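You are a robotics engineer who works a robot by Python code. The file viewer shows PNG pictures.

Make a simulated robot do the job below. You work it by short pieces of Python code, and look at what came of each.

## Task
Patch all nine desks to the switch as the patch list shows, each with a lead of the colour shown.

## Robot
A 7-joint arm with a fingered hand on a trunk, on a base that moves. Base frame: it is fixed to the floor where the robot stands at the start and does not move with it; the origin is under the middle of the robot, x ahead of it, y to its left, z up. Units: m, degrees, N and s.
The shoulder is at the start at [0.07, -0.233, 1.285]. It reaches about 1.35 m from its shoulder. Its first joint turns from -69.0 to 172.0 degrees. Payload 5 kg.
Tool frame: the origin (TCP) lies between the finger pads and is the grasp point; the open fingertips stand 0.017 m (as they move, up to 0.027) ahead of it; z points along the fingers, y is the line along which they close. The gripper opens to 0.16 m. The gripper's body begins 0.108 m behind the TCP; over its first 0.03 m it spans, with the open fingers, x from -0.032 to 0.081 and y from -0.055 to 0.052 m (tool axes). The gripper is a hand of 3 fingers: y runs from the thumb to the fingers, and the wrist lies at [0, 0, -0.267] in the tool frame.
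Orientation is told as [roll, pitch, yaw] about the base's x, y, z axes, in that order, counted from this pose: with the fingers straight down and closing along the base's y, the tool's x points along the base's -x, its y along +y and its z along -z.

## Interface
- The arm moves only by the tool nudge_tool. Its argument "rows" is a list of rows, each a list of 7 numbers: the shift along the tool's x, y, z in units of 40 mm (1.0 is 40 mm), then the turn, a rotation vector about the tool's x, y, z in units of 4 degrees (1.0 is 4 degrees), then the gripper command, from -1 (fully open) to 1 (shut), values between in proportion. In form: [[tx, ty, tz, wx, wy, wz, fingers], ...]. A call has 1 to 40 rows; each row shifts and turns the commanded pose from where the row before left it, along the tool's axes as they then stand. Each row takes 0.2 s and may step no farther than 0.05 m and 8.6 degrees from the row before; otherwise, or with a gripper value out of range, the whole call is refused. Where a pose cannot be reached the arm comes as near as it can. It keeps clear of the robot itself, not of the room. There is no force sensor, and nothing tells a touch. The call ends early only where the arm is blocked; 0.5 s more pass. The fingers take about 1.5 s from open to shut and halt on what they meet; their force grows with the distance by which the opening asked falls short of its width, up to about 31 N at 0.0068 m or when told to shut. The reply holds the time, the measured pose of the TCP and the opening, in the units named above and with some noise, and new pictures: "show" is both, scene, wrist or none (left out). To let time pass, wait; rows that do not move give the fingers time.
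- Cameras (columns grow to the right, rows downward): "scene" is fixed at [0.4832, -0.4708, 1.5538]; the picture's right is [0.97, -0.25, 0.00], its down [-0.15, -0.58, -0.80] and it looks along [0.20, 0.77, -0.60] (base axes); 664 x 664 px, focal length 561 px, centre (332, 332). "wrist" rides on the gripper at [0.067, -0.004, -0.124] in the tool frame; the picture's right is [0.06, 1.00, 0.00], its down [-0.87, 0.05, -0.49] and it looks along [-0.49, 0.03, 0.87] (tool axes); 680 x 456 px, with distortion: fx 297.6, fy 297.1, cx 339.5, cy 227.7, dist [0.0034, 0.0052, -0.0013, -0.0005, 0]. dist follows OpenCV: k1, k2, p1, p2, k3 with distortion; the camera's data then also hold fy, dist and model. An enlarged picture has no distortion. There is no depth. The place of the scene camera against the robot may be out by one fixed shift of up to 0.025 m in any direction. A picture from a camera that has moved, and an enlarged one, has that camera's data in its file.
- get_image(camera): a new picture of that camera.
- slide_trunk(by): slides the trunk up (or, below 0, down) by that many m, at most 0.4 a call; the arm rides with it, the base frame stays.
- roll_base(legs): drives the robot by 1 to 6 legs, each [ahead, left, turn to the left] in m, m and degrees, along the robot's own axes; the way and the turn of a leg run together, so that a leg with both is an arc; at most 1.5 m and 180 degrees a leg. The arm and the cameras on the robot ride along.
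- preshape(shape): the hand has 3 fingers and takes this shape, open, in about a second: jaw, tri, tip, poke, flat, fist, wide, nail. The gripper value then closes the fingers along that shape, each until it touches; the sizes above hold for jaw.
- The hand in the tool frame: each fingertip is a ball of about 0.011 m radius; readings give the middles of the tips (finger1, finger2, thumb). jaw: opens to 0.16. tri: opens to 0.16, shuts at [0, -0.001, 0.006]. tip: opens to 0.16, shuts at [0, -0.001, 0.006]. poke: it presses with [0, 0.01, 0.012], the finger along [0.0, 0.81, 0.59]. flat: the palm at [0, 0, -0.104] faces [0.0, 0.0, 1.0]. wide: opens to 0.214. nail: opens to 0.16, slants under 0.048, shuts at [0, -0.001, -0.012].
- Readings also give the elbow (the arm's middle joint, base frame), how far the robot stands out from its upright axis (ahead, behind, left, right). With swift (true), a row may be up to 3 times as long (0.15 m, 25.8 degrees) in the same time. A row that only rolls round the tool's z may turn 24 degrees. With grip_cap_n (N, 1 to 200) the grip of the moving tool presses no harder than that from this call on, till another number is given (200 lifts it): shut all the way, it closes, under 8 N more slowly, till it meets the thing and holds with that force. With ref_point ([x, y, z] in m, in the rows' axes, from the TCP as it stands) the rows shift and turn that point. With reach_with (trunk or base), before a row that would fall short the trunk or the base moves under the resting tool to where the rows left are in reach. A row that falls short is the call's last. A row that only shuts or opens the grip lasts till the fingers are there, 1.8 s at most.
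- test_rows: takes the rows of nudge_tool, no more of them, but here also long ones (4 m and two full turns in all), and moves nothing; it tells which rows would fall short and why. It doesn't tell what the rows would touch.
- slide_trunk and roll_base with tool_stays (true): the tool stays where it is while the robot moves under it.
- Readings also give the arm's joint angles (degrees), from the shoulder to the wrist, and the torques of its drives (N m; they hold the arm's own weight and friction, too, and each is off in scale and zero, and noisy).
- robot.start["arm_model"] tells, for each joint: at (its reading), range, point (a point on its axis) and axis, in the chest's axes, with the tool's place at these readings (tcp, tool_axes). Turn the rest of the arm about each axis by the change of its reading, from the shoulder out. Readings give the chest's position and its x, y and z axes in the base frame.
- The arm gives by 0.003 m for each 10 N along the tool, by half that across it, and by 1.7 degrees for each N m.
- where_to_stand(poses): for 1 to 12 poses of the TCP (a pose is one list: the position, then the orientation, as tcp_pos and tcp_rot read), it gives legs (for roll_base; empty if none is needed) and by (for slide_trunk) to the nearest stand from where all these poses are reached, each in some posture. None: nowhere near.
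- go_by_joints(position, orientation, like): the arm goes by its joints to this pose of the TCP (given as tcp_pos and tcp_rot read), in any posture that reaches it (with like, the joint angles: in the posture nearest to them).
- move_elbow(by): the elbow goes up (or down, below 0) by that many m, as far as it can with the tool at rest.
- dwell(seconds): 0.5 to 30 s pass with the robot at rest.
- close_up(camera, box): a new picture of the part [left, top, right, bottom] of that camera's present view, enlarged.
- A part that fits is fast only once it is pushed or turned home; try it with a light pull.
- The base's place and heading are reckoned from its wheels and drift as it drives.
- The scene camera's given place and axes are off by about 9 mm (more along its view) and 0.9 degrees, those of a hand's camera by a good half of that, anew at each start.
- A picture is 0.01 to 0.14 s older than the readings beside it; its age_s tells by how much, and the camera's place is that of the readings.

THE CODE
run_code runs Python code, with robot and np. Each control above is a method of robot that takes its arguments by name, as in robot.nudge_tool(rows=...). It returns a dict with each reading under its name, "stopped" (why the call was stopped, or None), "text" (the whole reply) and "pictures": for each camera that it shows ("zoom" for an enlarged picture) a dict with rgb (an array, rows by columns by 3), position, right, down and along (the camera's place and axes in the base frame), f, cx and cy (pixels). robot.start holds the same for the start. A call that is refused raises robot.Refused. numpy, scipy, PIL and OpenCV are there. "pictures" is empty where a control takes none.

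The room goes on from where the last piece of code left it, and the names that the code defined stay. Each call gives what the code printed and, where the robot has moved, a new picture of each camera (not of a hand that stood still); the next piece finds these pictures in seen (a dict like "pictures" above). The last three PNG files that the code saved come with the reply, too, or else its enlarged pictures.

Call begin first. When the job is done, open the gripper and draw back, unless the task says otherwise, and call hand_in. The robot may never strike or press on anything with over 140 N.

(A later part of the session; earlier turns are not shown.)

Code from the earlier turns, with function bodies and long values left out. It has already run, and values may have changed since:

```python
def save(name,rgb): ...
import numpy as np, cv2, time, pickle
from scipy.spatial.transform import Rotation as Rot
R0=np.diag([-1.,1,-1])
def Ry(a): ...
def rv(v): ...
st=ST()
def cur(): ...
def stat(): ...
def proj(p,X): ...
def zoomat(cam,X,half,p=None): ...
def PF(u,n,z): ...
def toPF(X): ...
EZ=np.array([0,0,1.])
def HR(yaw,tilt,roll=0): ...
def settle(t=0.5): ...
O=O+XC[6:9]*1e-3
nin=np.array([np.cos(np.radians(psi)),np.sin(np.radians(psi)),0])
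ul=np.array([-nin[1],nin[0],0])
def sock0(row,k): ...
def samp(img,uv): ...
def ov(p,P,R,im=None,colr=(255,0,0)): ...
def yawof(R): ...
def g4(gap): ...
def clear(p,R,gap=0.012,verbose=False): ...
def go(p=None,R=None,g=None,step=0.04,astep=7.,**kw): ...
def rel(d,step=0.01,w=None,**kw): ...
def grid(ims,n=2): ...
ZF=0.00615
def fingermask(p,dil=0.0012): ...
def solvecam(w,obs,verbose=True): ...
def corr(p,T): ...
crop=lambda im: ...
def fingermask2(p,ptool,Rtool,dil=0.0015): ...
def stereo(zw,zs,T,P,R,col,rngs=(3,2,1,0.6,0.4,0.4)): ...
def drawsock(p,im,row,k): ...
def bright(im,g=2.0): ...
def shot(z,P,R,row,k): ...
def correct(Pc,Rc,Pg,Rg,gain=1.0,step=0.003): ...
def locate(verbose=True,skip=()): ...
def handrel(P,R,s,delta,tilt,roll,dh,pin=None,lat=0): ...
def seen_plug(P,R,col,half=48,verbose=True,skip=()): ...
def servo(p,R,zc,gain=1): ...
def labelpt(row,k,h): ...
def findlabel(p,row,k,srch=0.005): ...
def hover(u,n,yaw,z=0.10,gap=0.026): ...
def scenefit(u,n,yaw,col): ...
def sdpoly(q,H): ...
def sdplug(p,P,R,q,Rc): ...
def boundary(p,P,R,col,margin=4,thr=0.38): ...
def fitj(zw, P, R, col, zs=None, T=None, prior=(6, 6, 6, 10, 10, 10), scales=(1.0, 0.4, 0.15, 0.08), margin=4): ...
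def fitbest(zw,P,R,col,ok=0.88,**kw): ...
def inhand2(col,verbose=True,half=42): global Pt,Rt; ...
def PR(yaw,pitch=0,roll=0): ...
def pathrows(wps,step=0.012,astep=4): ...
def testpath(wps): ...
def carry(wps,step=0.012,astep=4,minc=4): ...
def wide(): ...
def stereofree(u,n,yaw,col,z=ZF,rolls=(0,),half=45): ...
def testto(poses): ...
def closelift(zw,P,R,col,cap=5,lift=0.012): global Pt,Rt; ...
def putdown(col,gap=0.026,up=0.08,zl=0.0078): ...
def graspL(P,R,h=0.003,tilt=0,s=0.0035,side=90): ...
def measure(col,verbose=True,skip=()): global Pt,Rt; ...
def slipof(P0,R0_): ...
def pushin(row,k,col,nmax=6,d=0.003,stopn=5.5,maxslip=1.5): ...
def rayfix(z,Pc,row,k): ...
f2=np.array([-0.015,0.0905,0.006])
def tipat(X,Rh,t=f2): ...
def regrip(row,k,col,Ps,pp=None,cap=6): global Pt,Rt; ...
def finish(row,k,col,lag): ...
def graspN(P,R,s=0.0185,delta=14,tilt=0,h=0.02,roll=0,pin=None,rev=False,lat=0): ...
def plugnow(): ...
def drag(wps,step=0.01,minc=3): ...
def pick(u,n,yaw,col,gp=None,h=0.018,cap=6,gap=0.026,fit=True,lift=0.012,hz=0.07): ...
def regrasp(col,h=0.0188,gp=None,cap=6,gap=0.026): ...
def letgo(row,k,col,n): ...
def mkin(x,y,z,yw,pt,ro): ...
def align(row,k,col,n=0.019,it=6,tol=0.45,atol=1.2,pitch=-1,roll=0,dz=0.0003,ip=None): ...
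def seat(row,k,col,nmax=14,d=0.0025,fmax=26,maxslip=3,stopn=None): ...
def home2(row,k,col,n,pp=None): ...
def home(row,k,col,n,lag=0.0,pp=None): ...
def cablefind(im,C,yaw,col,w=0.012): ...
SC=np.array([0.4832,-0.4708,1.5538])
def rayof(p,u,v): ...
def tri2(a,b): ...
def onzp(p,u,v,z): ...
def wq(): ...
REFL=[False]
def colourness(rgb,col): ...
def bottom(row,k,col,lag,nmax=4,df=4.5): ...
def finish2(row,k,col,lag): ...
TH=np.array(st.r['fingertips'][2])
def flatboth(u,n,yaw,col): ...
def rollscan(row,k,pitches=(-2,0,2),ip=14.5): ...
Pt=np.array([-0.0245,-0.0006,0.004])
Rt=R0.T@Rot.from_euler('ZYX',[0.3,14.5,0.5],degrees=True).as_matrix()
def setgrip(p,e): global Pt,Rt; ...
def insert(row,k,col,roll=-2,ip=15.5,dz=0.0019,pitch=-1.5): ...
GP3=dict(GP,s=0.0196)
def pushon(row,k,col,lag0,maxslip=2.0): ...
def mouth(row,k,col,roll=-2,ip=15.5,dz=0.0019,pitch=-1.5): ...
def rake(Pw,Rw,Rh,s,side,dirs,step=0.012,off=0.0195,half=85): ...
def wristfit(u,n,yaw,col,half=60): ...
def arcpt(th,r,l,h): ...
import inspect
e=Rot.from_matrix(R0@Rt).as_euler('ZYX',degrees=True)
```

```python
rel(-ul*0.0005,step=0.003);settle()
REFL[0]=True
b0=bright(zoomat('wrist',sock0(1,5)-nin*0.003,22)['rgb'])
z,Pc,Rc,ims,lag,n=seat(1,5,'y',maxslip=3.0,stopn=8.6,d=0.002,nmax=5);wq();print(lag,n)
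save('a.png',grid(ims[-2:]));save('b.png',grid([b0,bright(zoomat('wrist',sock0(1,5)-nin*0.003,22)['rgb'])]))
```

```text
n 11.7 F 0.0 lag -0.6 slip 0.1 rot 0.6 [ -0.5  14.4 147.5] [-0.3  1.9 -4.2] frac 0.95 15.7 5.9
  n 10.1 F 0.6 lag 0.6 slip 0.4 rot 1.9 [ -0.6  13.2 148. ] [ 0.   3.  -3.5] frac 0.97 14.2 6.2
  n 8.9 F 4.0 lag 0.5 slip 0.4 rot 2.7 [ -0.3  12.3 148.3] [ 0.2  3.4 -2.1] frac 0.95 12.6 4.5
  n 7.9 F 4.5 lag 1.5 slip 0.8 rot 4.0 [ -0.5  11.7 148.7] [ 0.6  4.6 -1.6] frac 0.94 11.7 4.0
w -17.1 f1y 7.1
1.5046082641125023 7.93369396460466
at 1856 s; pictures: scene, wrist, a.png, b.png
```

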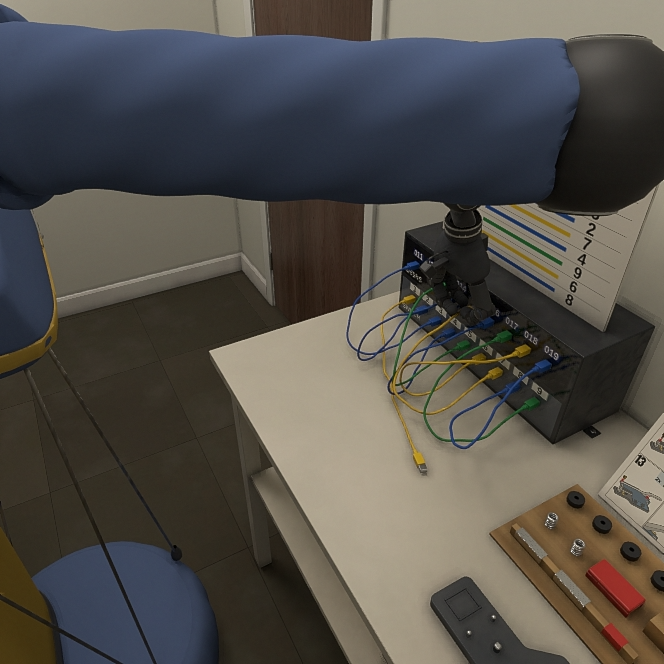

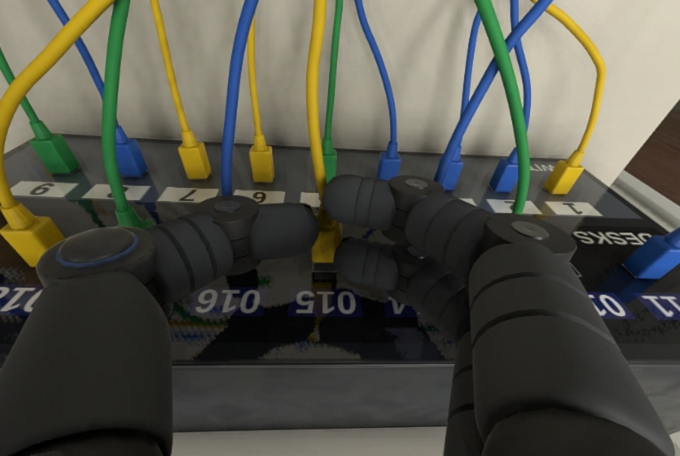

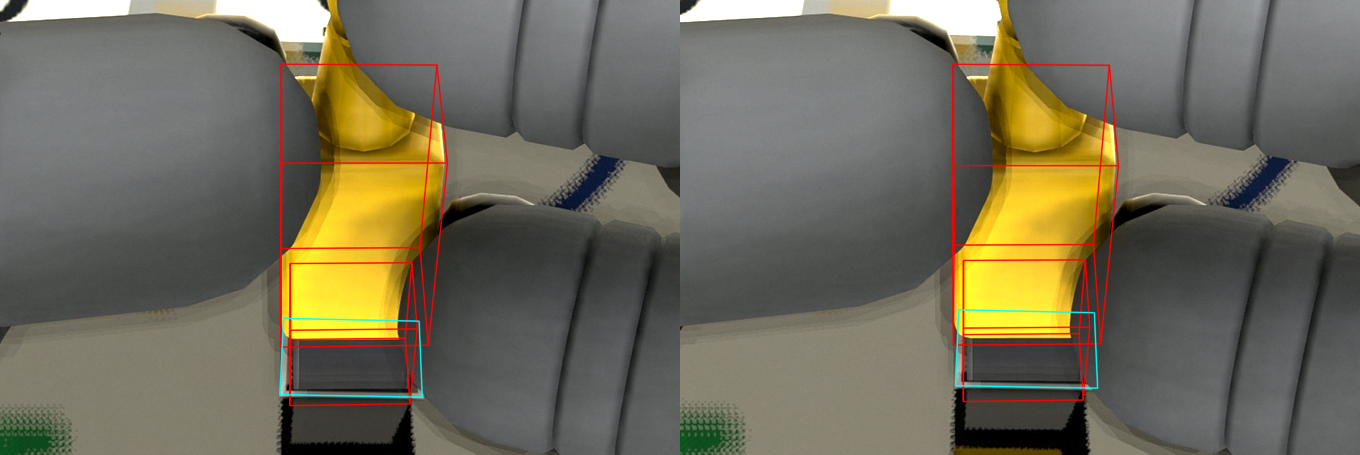

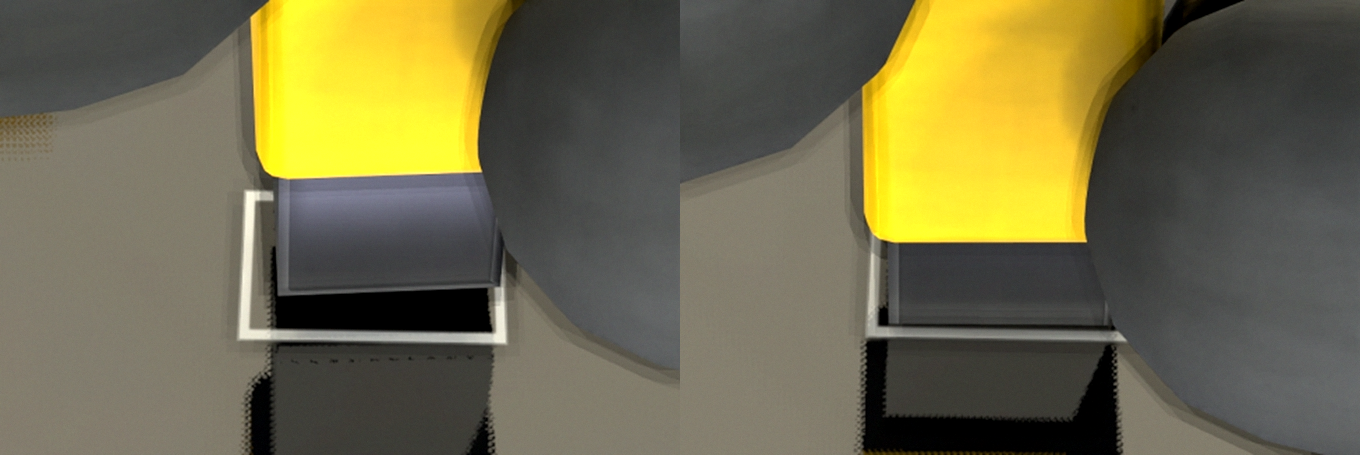

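```python
print(PR(0)[:,0],nin)
p,Rh=cur();Pp=p+Rh@Pt;dR=rv(np.radians(nin*-2.5));d=(Pp+dR@(p-Pp))-p
for nn in (0,0.003,0.006): print(nn,clear(p+nin*nn,Rh,0.012)['plugs'],clear(p+d+nin*nn,dR@Rh,0.012)['plugs'])
rel(d,step=0.003,w=nin*-2.5);settle()
z,Pc,Rc,inf=measure('y',skip=[(1,5)]);wq()
lag,n=pushon(1,5,'y',lag,maxslip=3.5);print(lag,n)
```

```text
[0.9656 0.2601 0.    ] [0.9656 0.2601 0.    ]
0 (2.1, 37) (3.3, 37)
0.003 (0.1, 37) (1.5, 37)
0.006 (-1.5, 37) (0.0, 37)
tool [-22.1  -0.4   3.1] [ 0.6 20.  -0.2] | PF [ -0.2  10.9 149.1] [0.7 8.9 0.3] frac 0.88 ns 4
w -16.3 f1y 7.1
  n 6.0 F 2.5 lag -0.0 slip -0.5 rot 0.9 [ -0.1  10.  148.9] [0.5 8.2 0.3] frac 0.88 9.2 3.7
  n 5.2 F 4.5 lag 2.0 slip -0.7 rot 1.6 [ -0.    9.1 148.8] [0.4 7.4 0.3] frac 0.88 8.2 2.7
  n 4.5 F 7.8 lag 2.9 slip -0.6 rot 1.7 [ -0.1   8.4 148.8] [0.6 7.3 0.4] frac 0.91 7.5 2.4
  n 2.0 F 7.1 lag 2.3 slip -0.5 rot 2.0 [ -0.1   5.8 148.7] [0.6 7.  0.4] frac 0.92 5.0 1.1
w -16.7 f1y 7.1
  dF -0.3 dlag 0.6
  dF -0.7 dlag 1.8
  dF 1.8 dlag 2.6
  dF 3.9 dlag 3.5
  dF 6.2 dlag 3.0
 pull F -3.1 lag -0.4
 seat [  0.13  -0.32 145.  ] {'n': [106], 'inl': 64, 'med': 0.066}
[(0, 5), (0, 6), (0, 7), (0, 9), (0, 8), (1, 9), (1, 7), (1, 8), (0, 1), (0, 4), (0, 3), (0, 2), (1, 4), (1, 1), (1, 6), (1, 3), (1, 5)]
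3.822284015643319 1.9754648325311324
at 1872 s; pictures: scene, wrist, a.png
```

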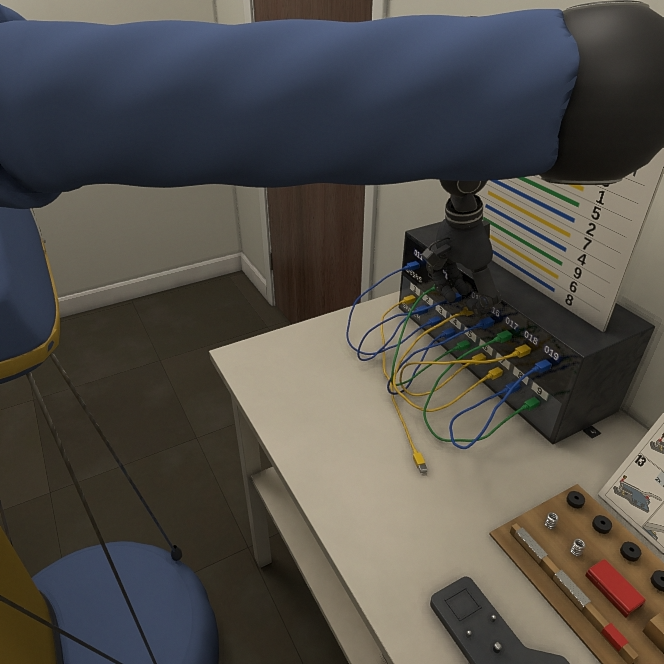

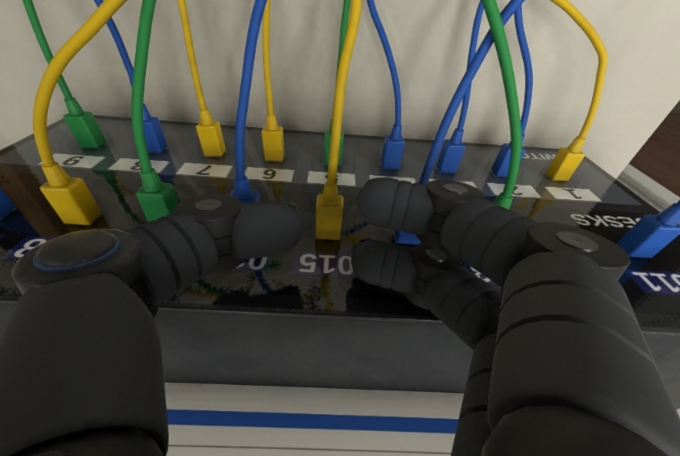

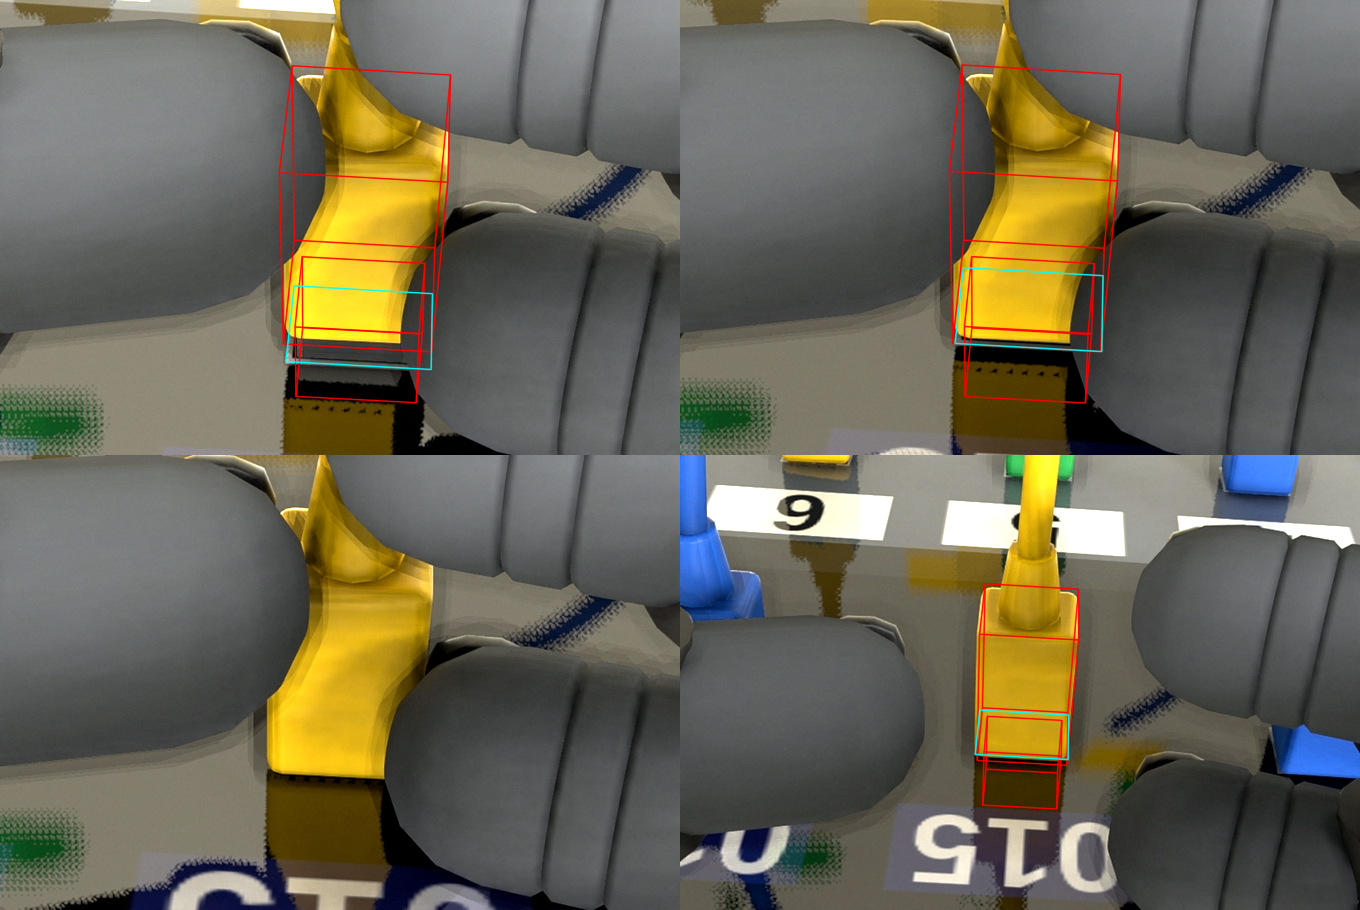

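```python
rel(EZ*0.04-nin*0.03,step=0.012);settle()
print(GP3,TH,f2)
go(PF(-0.10,0.16,0.27),HR(-15,0,0),g=g4(0.03),step=0.025);settle();stat()
print(np.linalg.norm(np.array(st.r['elbow'])-SC))
P,R,zs=scenefit(-0.1685,0.227,-102,'y')
save('a.png',grid([ov(zs,P,R),zoomat('scene',PF(-0.1,0.17,0.03),110)['rgb']]))
```

```text
{'s': 0.0196, 'delta': 5, 'tilt': 11, 'roll': 0} [ 0.     -0.0912  0.0046] [-0.015   0.0905  0.006 ]
t 1876.8 pos [0.8209, 0.1686, 1.07] rot [-0.3, 0.1, 0.0] gap 0.0273 err [0.3 0.1 0.1] [-0.3   0.1  -0.08] q [110.0, 44.3, -117.6, 114.2, -72.6, 7.4, 81.9] chest [0.0899, 0.2457, 1.4295]
0.3301243099197634
scene [-169.7  230.     6.1] -106.3 {'n': [62], 'inl': 43, 'med': 0.104}
at 1877 s; pictures: scene, wrist, a.png
```

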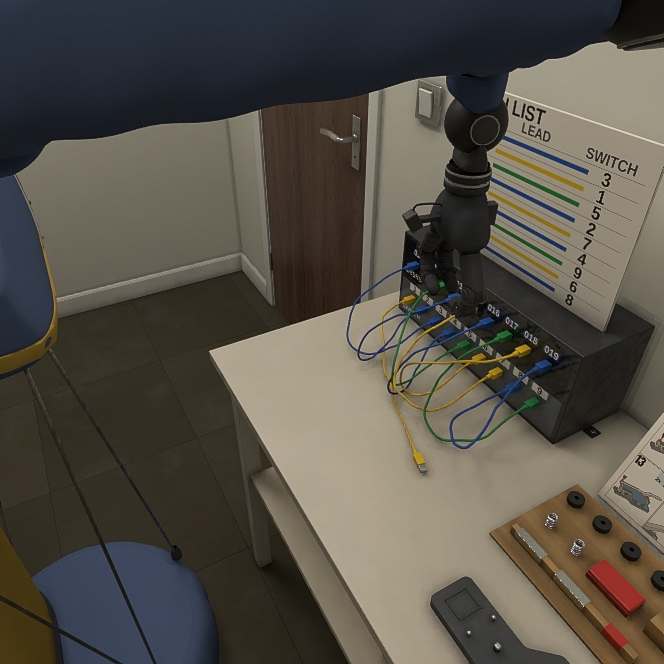

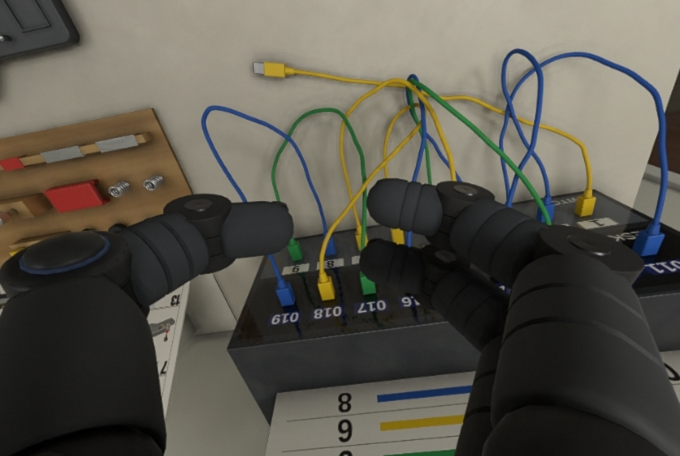

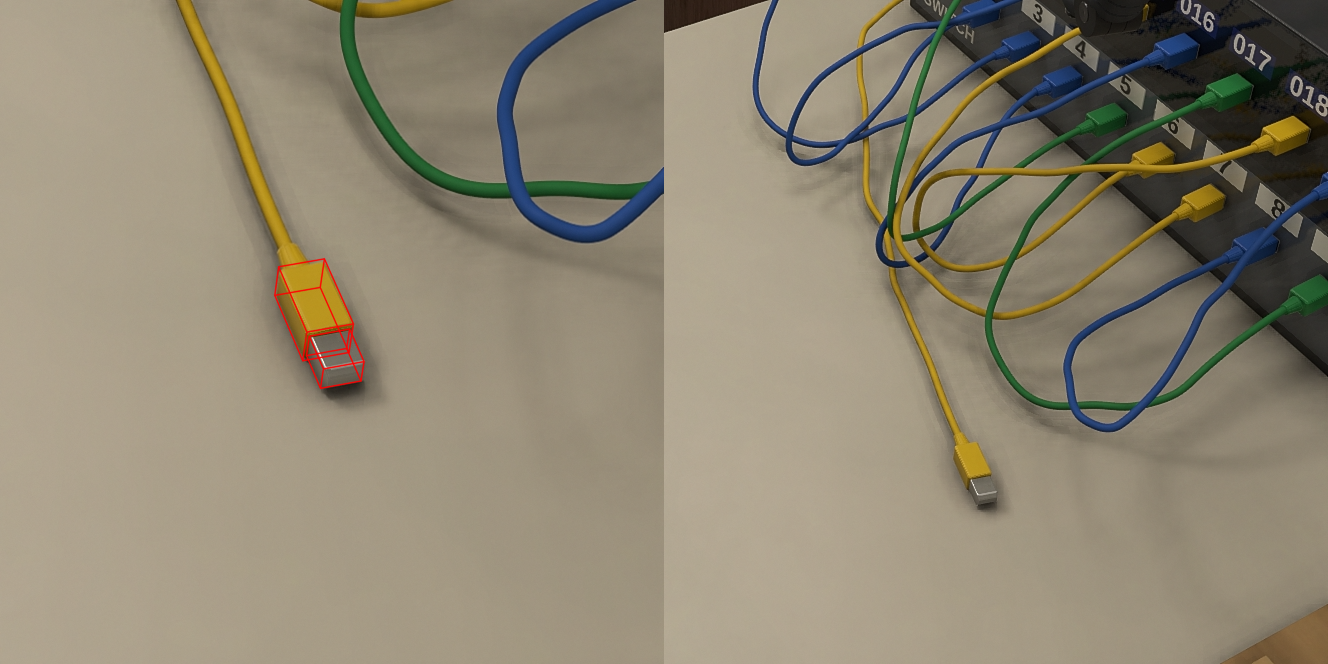

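```python
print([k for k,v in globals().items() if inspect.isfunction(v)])
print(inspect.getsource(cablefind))
zw=zoomat('wrist',PF(-0.14,0.19,0.02),110);zs=zoomat('scene',PF(-0.14,0.19,0.02),80)
save('a.png',grid([zw['rgb'],zs['rgb']]))
```

```text
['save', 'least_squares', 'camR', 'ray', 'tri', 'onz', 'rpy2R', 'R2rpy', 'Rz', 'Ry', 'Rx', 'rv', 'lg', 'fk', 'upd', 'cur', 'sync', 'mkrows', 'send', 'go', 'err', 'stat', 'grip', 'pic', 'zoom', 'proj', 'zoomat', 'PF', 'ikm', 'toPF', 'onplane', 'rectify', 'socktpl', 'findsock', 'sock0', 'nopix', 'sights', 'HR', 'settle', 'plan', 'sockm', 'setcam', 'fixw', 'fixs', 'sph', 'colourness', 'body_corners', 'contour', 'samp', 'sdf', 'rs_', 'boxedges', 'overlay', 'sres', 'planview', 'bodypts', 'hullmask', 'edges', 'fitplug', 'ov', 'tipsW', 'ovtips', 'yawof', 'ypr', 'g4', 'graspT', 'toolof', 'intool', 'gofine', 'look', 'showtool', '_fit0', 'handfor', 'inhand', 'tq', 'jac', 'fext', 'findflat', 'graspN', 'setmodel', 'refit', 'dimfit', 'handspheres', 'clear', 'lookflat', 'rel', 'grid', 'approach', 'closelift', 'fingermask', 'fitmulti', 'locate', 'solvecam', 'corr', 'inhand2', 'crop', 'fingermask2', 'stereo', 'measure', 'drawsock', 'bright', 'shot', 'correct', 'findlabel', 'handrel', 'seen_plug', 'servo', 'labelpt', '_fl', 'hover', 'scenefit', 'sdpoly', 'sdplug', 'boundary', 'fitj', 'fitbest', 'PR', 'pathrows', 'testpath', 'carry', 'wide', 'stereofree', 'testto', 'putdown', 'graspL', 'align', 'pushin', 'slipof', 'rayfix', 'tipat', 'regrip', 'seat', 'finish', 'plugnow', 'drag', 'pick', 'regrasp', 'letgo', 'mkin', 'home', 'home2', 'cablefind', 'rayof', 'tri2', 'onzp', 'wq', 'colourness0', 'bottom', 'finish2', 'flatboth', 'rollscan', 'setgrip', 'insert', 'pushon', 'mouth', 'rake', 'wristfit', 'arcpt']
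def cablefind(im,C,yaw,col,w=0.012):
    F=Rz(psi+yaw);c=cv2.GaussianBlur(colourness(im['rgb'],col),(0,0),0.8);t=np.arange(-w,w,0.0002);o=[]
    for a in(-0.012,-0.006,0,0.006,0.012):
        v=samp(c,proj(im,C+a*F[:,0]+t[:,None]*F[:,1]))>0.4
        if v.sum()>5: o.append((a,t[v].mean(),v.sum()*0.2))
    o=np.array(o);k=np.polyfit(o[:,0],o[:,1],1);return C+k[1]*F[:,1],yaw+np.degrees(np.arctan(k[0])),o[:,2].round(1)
at 1877 s; pictures: a.png
```

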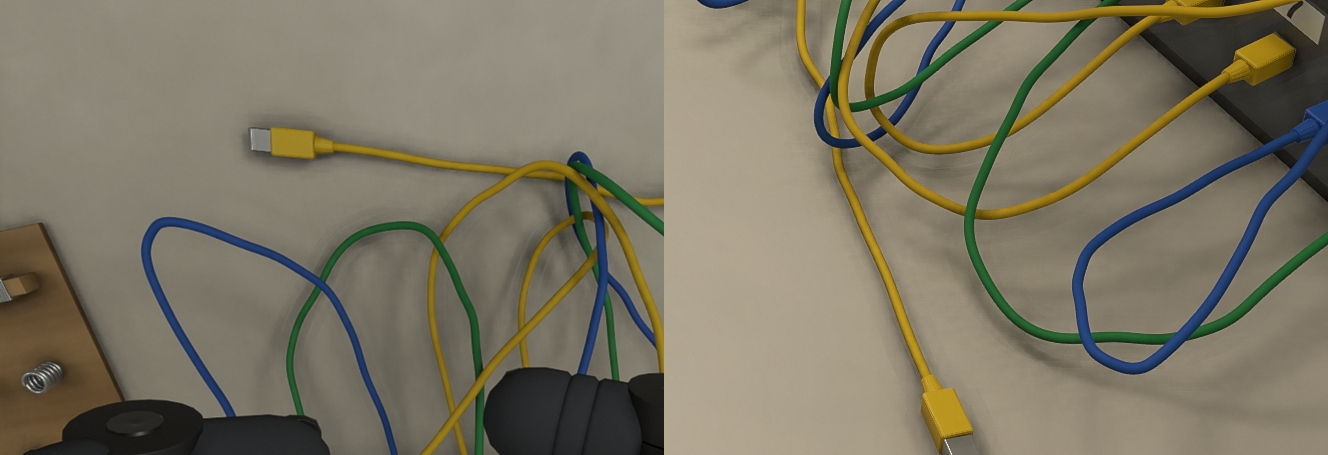

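```python
print(zw['rgb'].shape,zs['rgb'].shape)
Pw,Rw,o=wristfit(-0.1697,0.229,-104,'y')
save('a.png',o)
```

```text
(455, 680, 3) (664, 664, 3)
wrist [-170.3  229.7    6.1] -105.8 {'n': [79], 'inl': 79, 'med': 0.02}
at 1877 s; pictures: a.png
```

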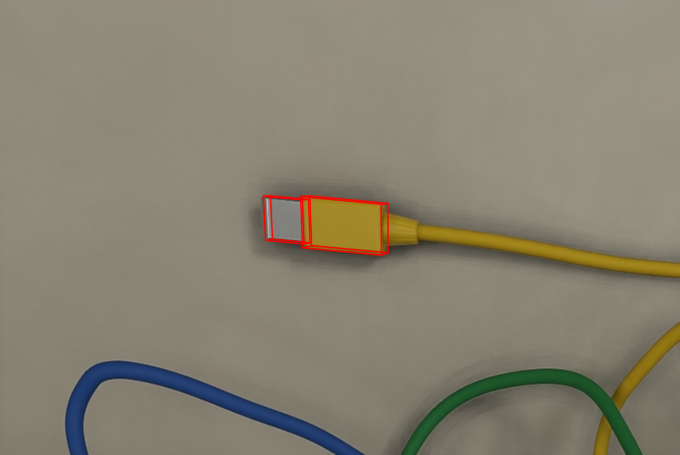

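```python
def curve3(col,pts,zs,zw):
    c=cv2.GaussianBlur(colourness(zs['rgb'],col),(0,0),0.8)
    for (u,v) in pts:
        o,d=rayof(zw,u,v);zz=np.arange(0.002,0.13,0.001);X=o+((O[2]+zz-o[2])/d[2])[:,None]*d
        s=samp(c,proj(zs,X))>0.4
        idx=[i for i in range(len(zz)) if s[i] and (i==0 or not s[i-1])]
        print(col,(u,v),[(toPF(X[min(i+2,len(zz)-1)])*1e3).round(0).tolist() for i in idx])
curve3('b',[(148,262),(163,222),(220,235),(270,256),(320,287)],zs,zw)
curve3('g',[(330,265),(360,235),(405,226),(440,245)],zs,zw)
curve3('y',[(440,240),(480,190),(540,164),(590,195)],zs,zw)
```

```text
b (148, 262) [[-225.0, 191.0, 89.0]]
b (163, 222) [[-212.0, 206.0, 87.0], [-199.0, 208.0, 118.0]]
b (220, 235) [[-195.0, 194.0, 68.0]]
b (270, 256) [[-181.0, 176.0, 41.0]]
b (320, 287) [[-167.0, 147.0, 4.0], [-153.0, 159.0, 65.0]]
g (330, 265) [[-155.0, 161.0, 16.0]]
g (360, 235) [[-134.0, 173.0, 12.0], [-120.0, 186.0, 108.0]]
g (405, 226) [[-106.0, 174.0, 18.0], [-104.0, 179.0, 54.0]]
g (440, 245) [[-88.0, 164.0, 41.0]]
y (440, 240) [[-87.0, 172.0, 74.0]]
y (480, 190) [[-63.0, 187.0, 43.0], [-64.0, 189.0, 67.0]]
y (540, 164) [[-27.0, 190.0, 11.0], [-32.0, 194.0, 52.0], [-39.0, 198.0, 104.0]]
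y (590, 195) [[-1.0, 170.0, 15.0], [-14.0, 179.0, 77.0]]
at 1877 s; pictures: none, as the robot has not moved
```

```python
Rh=HR(75,0,8)
X=Pw-Rw[:,0]*0.0165+Rw[:,1]*0.0195;X[2]=O[2]+0.0148
p1=PF(-0.14,0.29,0.24)
print(testto([(p1,HR(40,0,4)),(tipat(X+EZ*0.13,Rh,TH),Rh),(tipat(X,Rh,TH),Rh),(tipat(X-nin*0.09+ul*0.04,Rh,TH),Rh)]))
go(p1,HR(40,0,4),step=0.025);print(np.linalg.norm(np.array(st.r['elbow'])-SC))
go(tipat(X+EZ*0.15,Rh,TH),Rh,g=-1,step=0.02);settle(1.0);print(np.linalg.norm(np.array(st.r['elbow'])-SC))
go(tipat(X+EZ*0.07-nin*0.008,Rh,TH),Rh,step=0.012);settle();stat();print(np.linalg.norm(np.array(st.r['elbow'])-SC))
print(st.r['fingertips'])
Pw,Rw,o=wristfit(-0.1703,0.2297,-105.8,'y');save('a.png',o)
```

```text
every row is in reach
0.22217335573826127
0.2726100878544299
t 1884.1 pos [0.6929, 0.0956, 0.9024] rot [8.0, 0.2, 90.1] gap 0.1597 err [-1.  -1.   0.5] [-0.2  -0.    0.02] q [98.8, 51.0, -125.1, 121.7, -64.4, -2.0, -9.0] chest [0.0889, 0.2455, 1.4239]
0.2936284216488588
[[0.0153, 0.0899, 0.0064], [-0.0146, 0.0899, 0.0064], [0.0004, -0.0912, 0.0047]]
wrist [-168.4  231.1    6.1] -105.1 {'n': [107], 'inl': 73, 'med': 0.1}
at 1884 s; pictures: scene, wrist, a.png
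```

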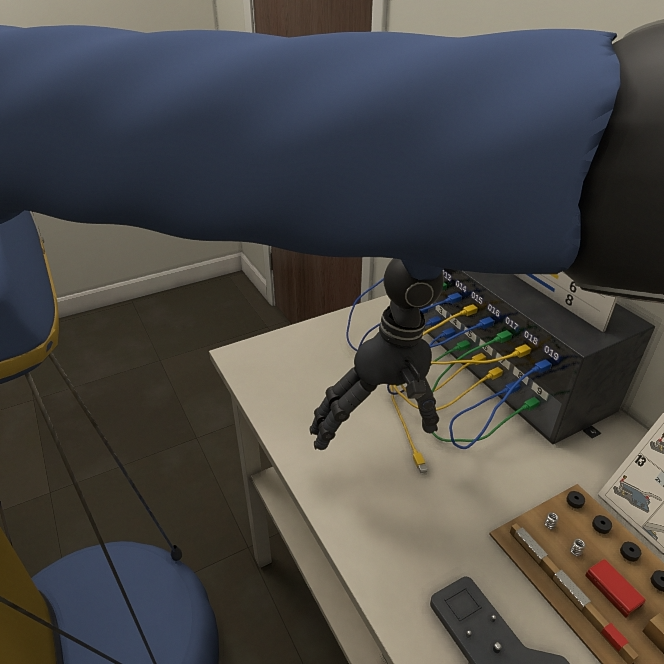

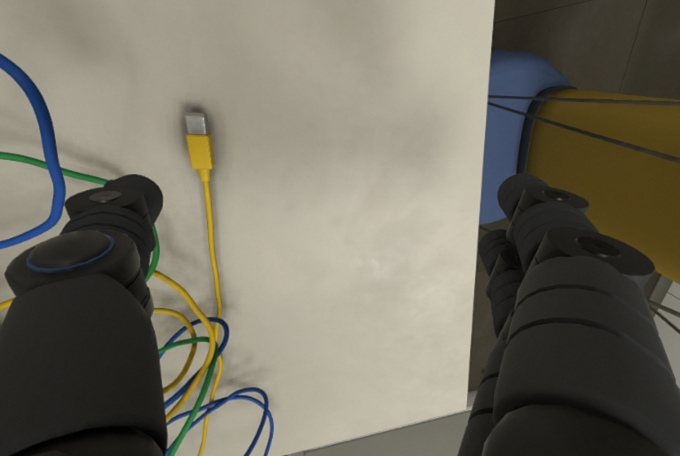

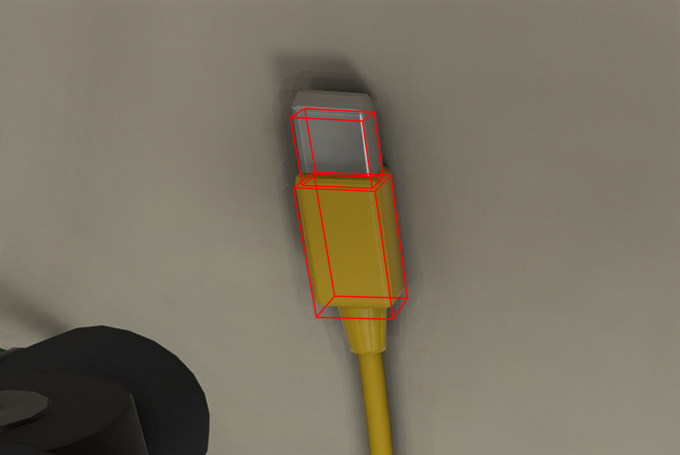

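```python
Pw=PF(-0.1695,0.2311,ZF)
ims=rake(Pw,Rw,Rh,0.016,1,[-195,-195,-198,-202,-206,-210],step=0.012)
save('a.png',grid([ims[0],ims[2],ims[4],ims[6]]));stat()
```

```text
thumb [-158.6  208.1   14.8] aim [-159.1  208.1   14.8]
t 1899.9 pos [0.6266, 0.1066, 0.8331] rot [8.2, -0.3, 90.0] gap 0.1597 err [-1.7  1.2 -0.3] [ 0.3   0.2  -0.08] q [88.3, 50.8, -122.5, 124.4, -62.5, -11.5, -6.6] chest [0.0896, 0.2456, 1.4237]
at 1900 s; pictures: scene, wrist, a.png
```

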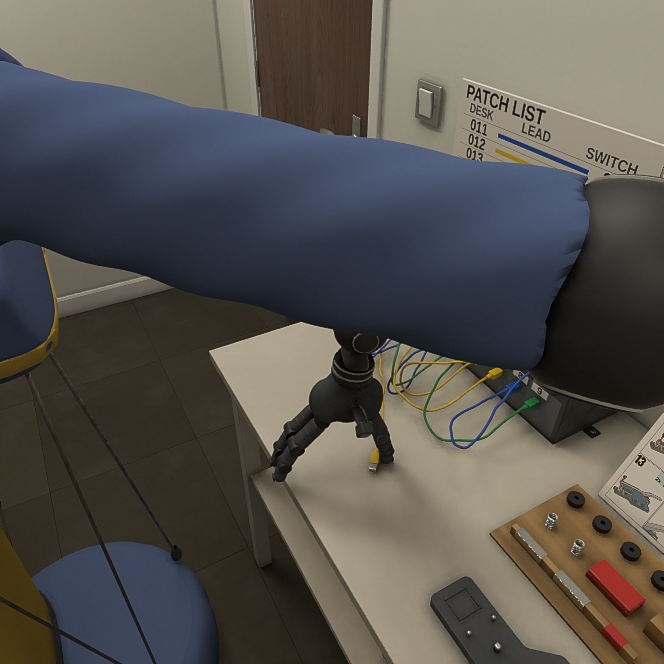

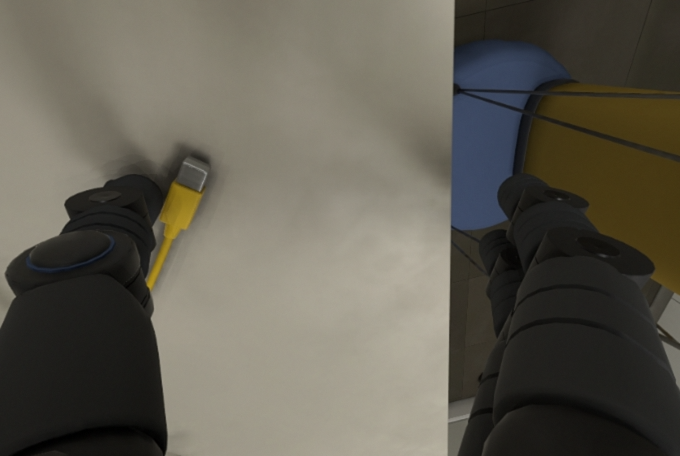

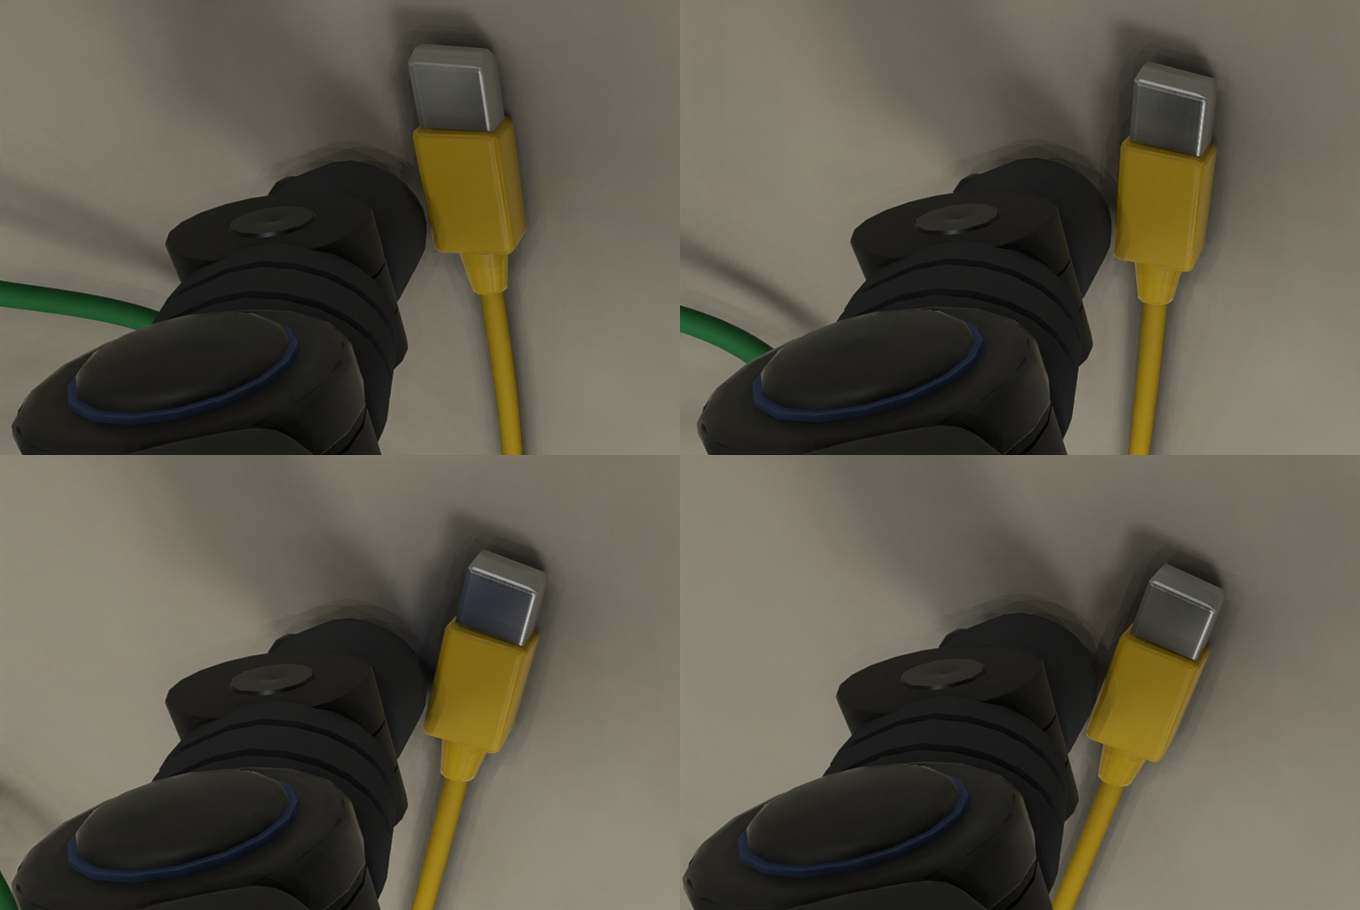

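```python
ims=[]
for dd in (-232,-236,-240,-244):
    rel(PR(dd)[:,0]*0.012,step=0.003);settle();p,R=cur();ims.append(zoomat('wrist',p+R@TH,85)['rgb'])
p,R=cur();print(toPF(p+R@TH))
save('a.png',grid(ims));stat()
```

```text
[-0.0922  0.3006  0.0171]
t 1907.0 pos [0.5932, 0.1394, 0.8346] rot [8.2, -0.3, 90.0] gap 0.1597 err [-0.1  1.4  1.2] [ 0.3   0.2  -0.08] q [87.5, 47.0, -122.3, 127.6, -62.7, -13.7, 0.0] chest [0.0893, 0.2449, 1.4218]
at 1907 s; pictures: scene, wrist, a.png
```

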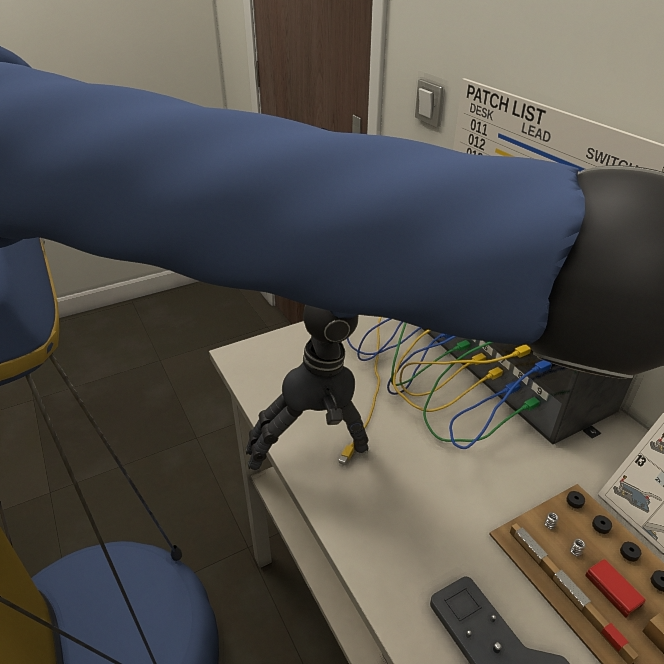

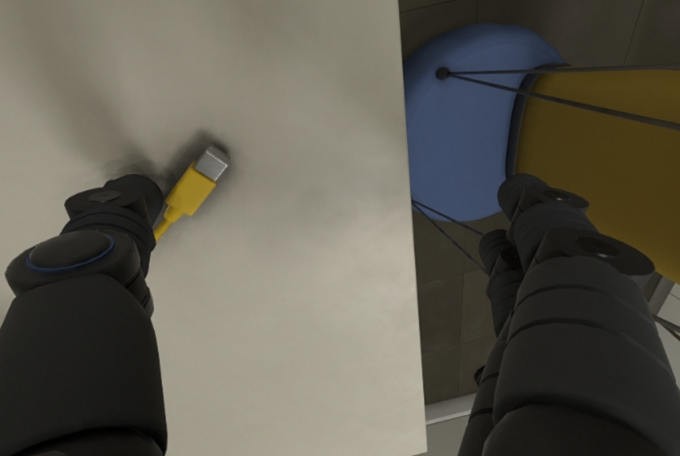

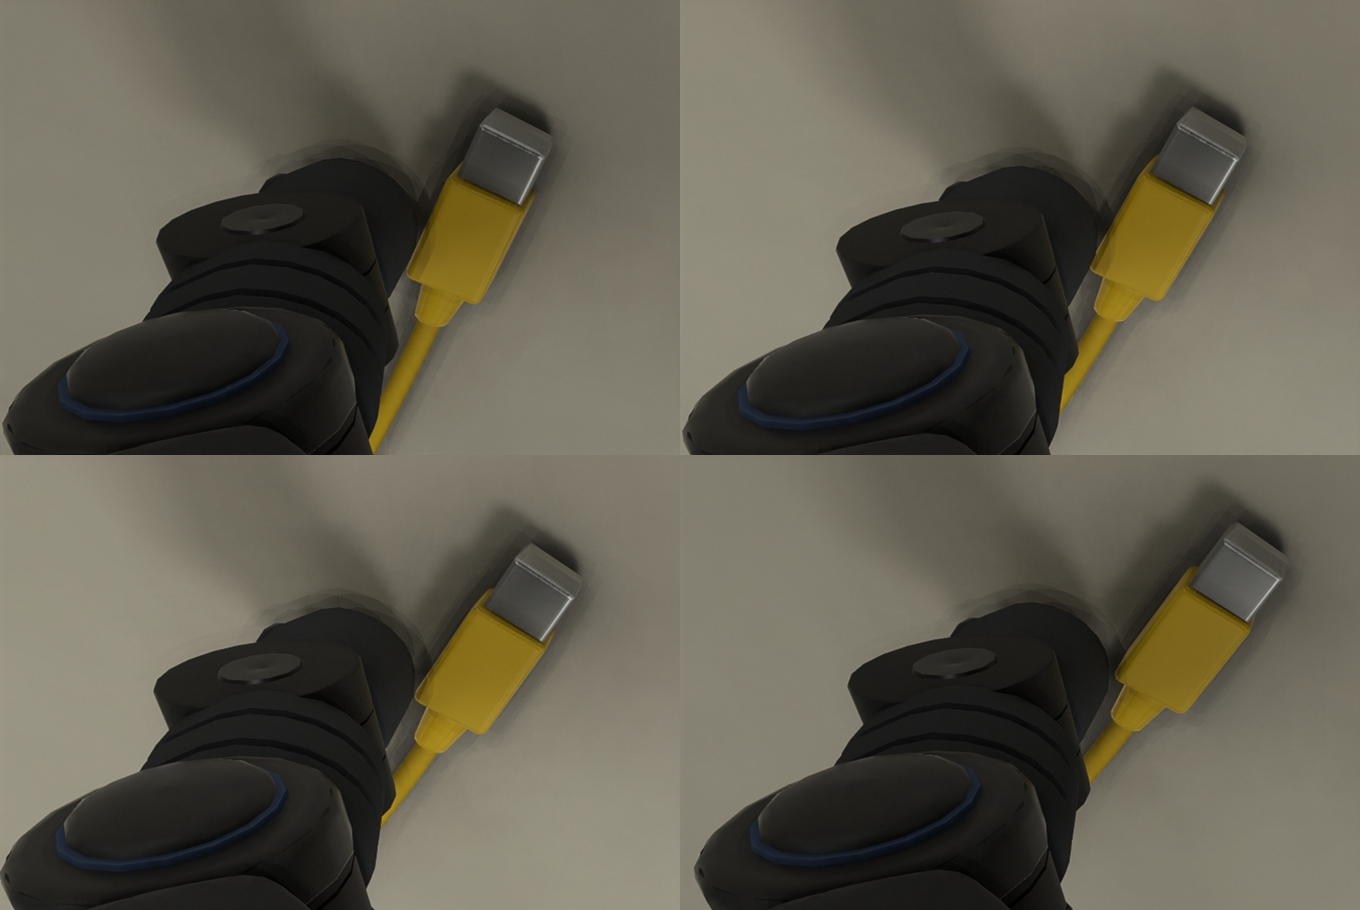

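```python
rel(-PR(-235)[:,0]*0.004,step=0.003);rel(EZ*0.05,step=0.008);settle()
Pw,Rw,o=wristfit(-0.095,0.329,-143,'y');save('a.png',o)
pw=toPF(Pw);yw=yawof(Rw)%360;print(pw,yw)
pg,Rg=graspN(Pw,Rw,h=0.07,**GP3)
print(testto([(pg+EZ*0.03,HR(145,5,0)),(pg,Rg),graspN(Pw,Rw,h=0.0168,**GP3)]))
```

```text
wrist [-93.4 332.1   6.1] -146.4 {'n': [104], 'inl': 56, 'med': 0.133}
[-0.0934  0.3321  0.0061] 213.57519957305132
every row is in reach
at 1910 s; pictures: scene, wrist, a.png
```

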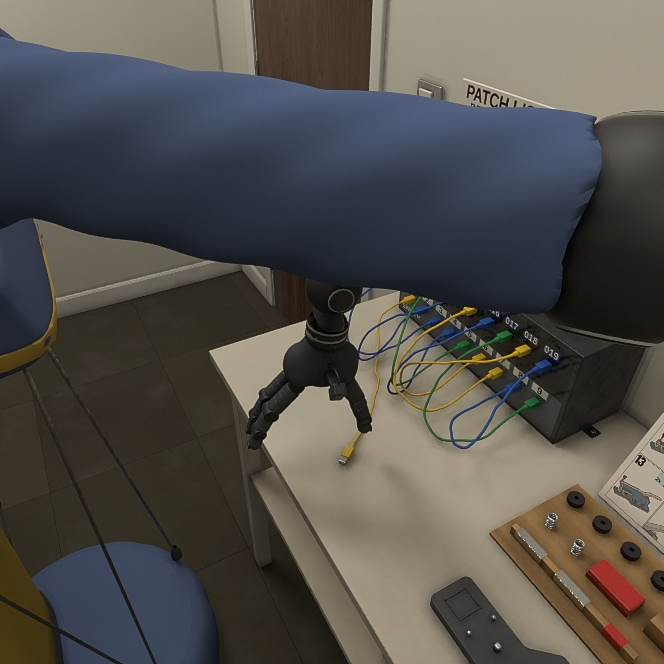

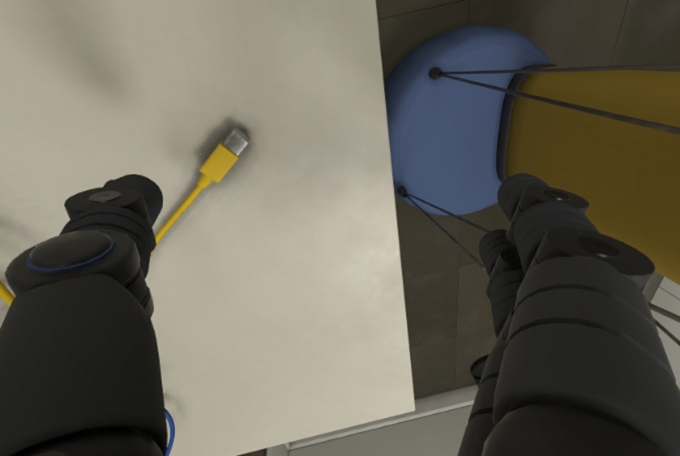

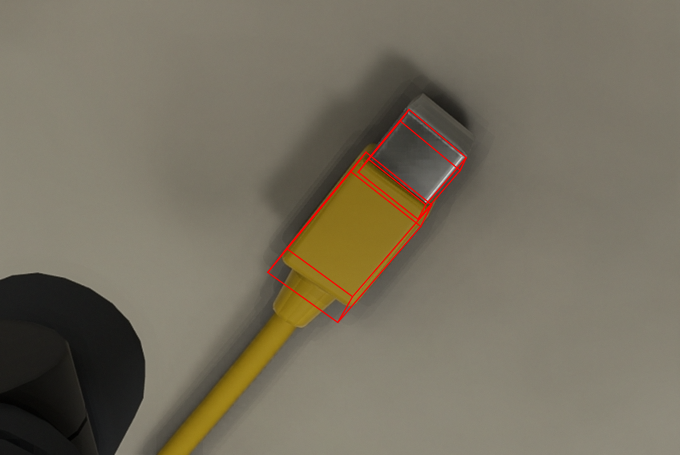

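```python
rel(EZ*0.02,step=0.012)
go(pg+EZ*0.03,HR(145,5,0),g=g4(0.025),step=0.02);settle(1.0)
inf=pick(-0.095,0.3345,213.6,'y',gp=GP3,h=0.0168,cap=7.5,gap=0.025,fit=False);wq();print(inf)
```

```text
flat [-95.7 333.3   6.1] -145.1 {'n': [112], 'inl': 66, 'med': 0.063} | freez [-94.1 331.    9.2] {'n': [113], 'inl': 110, 'med': 0.022}
flat [-94.9 331.7   6.1] -145.2 {'n': [112], 'inl': 66, 'med': 0.065} | freez [-93.3 329.5   8.8] {'n': [112], 'inl': 108, 'med': 0.025}
flat [-94.8 333.5   6.1] -145.8 {'n': [108], 'inl': 69, 'med': 0.116} | freez [-93.5 331.5   8.2] {'n': [110], 'inl': 106, 'med': 0.016}
 off (along,lat,up) [2.8 0.6 0.3]
flat [-95.9 332.3   6.1] -145.2 {'n': [108], 'inl': 64, 'med': 0.062} | freez [-94.6 330.5   8.2] {'n': [108], 'inl': 105, 'med': 0.018}
 off (along,lat,up) [ 0.5  0.2 -0.3]
inhand [-24.9  -0.8   2.3] [ 0.8 13.   0.8] {'inl': 86, 'n': [99, 0], 'med': 0.014, 'frac': 0.91, 'cost': 1.24} [[0.0149, 0.0058, -0.0125], [-0.0145, 0.0134, -0.0115], [0.0005, -0.0164, -0.0131]]
inhand [-25.2  -0.9   4.3] [-0.2 17.4  0.5] {'inl': 88, 'n': [96, 0], 'med': 0.017, 'frac': 0.92, 'cost': 1.27} [[0.0149, 0.0058, -0.0125], [-0.0145, 0.0134, -0.0115], [-0.0003, -0.0163, -0.0133]]
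t 1928.0 pos [0.6677, 0.149, 0.8172] rot [-1.1, -10.8, -124.9] gap 0.0023 err [-1.   1.8  0.1] [0.2  0.01 0.07] q [89.2, 37.8, -125.2, 116.2, -66.3, -8.8, -144.8] chest [0.089, 0.2455, 1.429]
w -18.2 f1y 5.8
{'inl': 88, 'n': [96, 0], 'med': 0.017, 'frac': 0.92, 'cost': 1.27}
at 1928 s; pictures: scene, wrist, a.png
```

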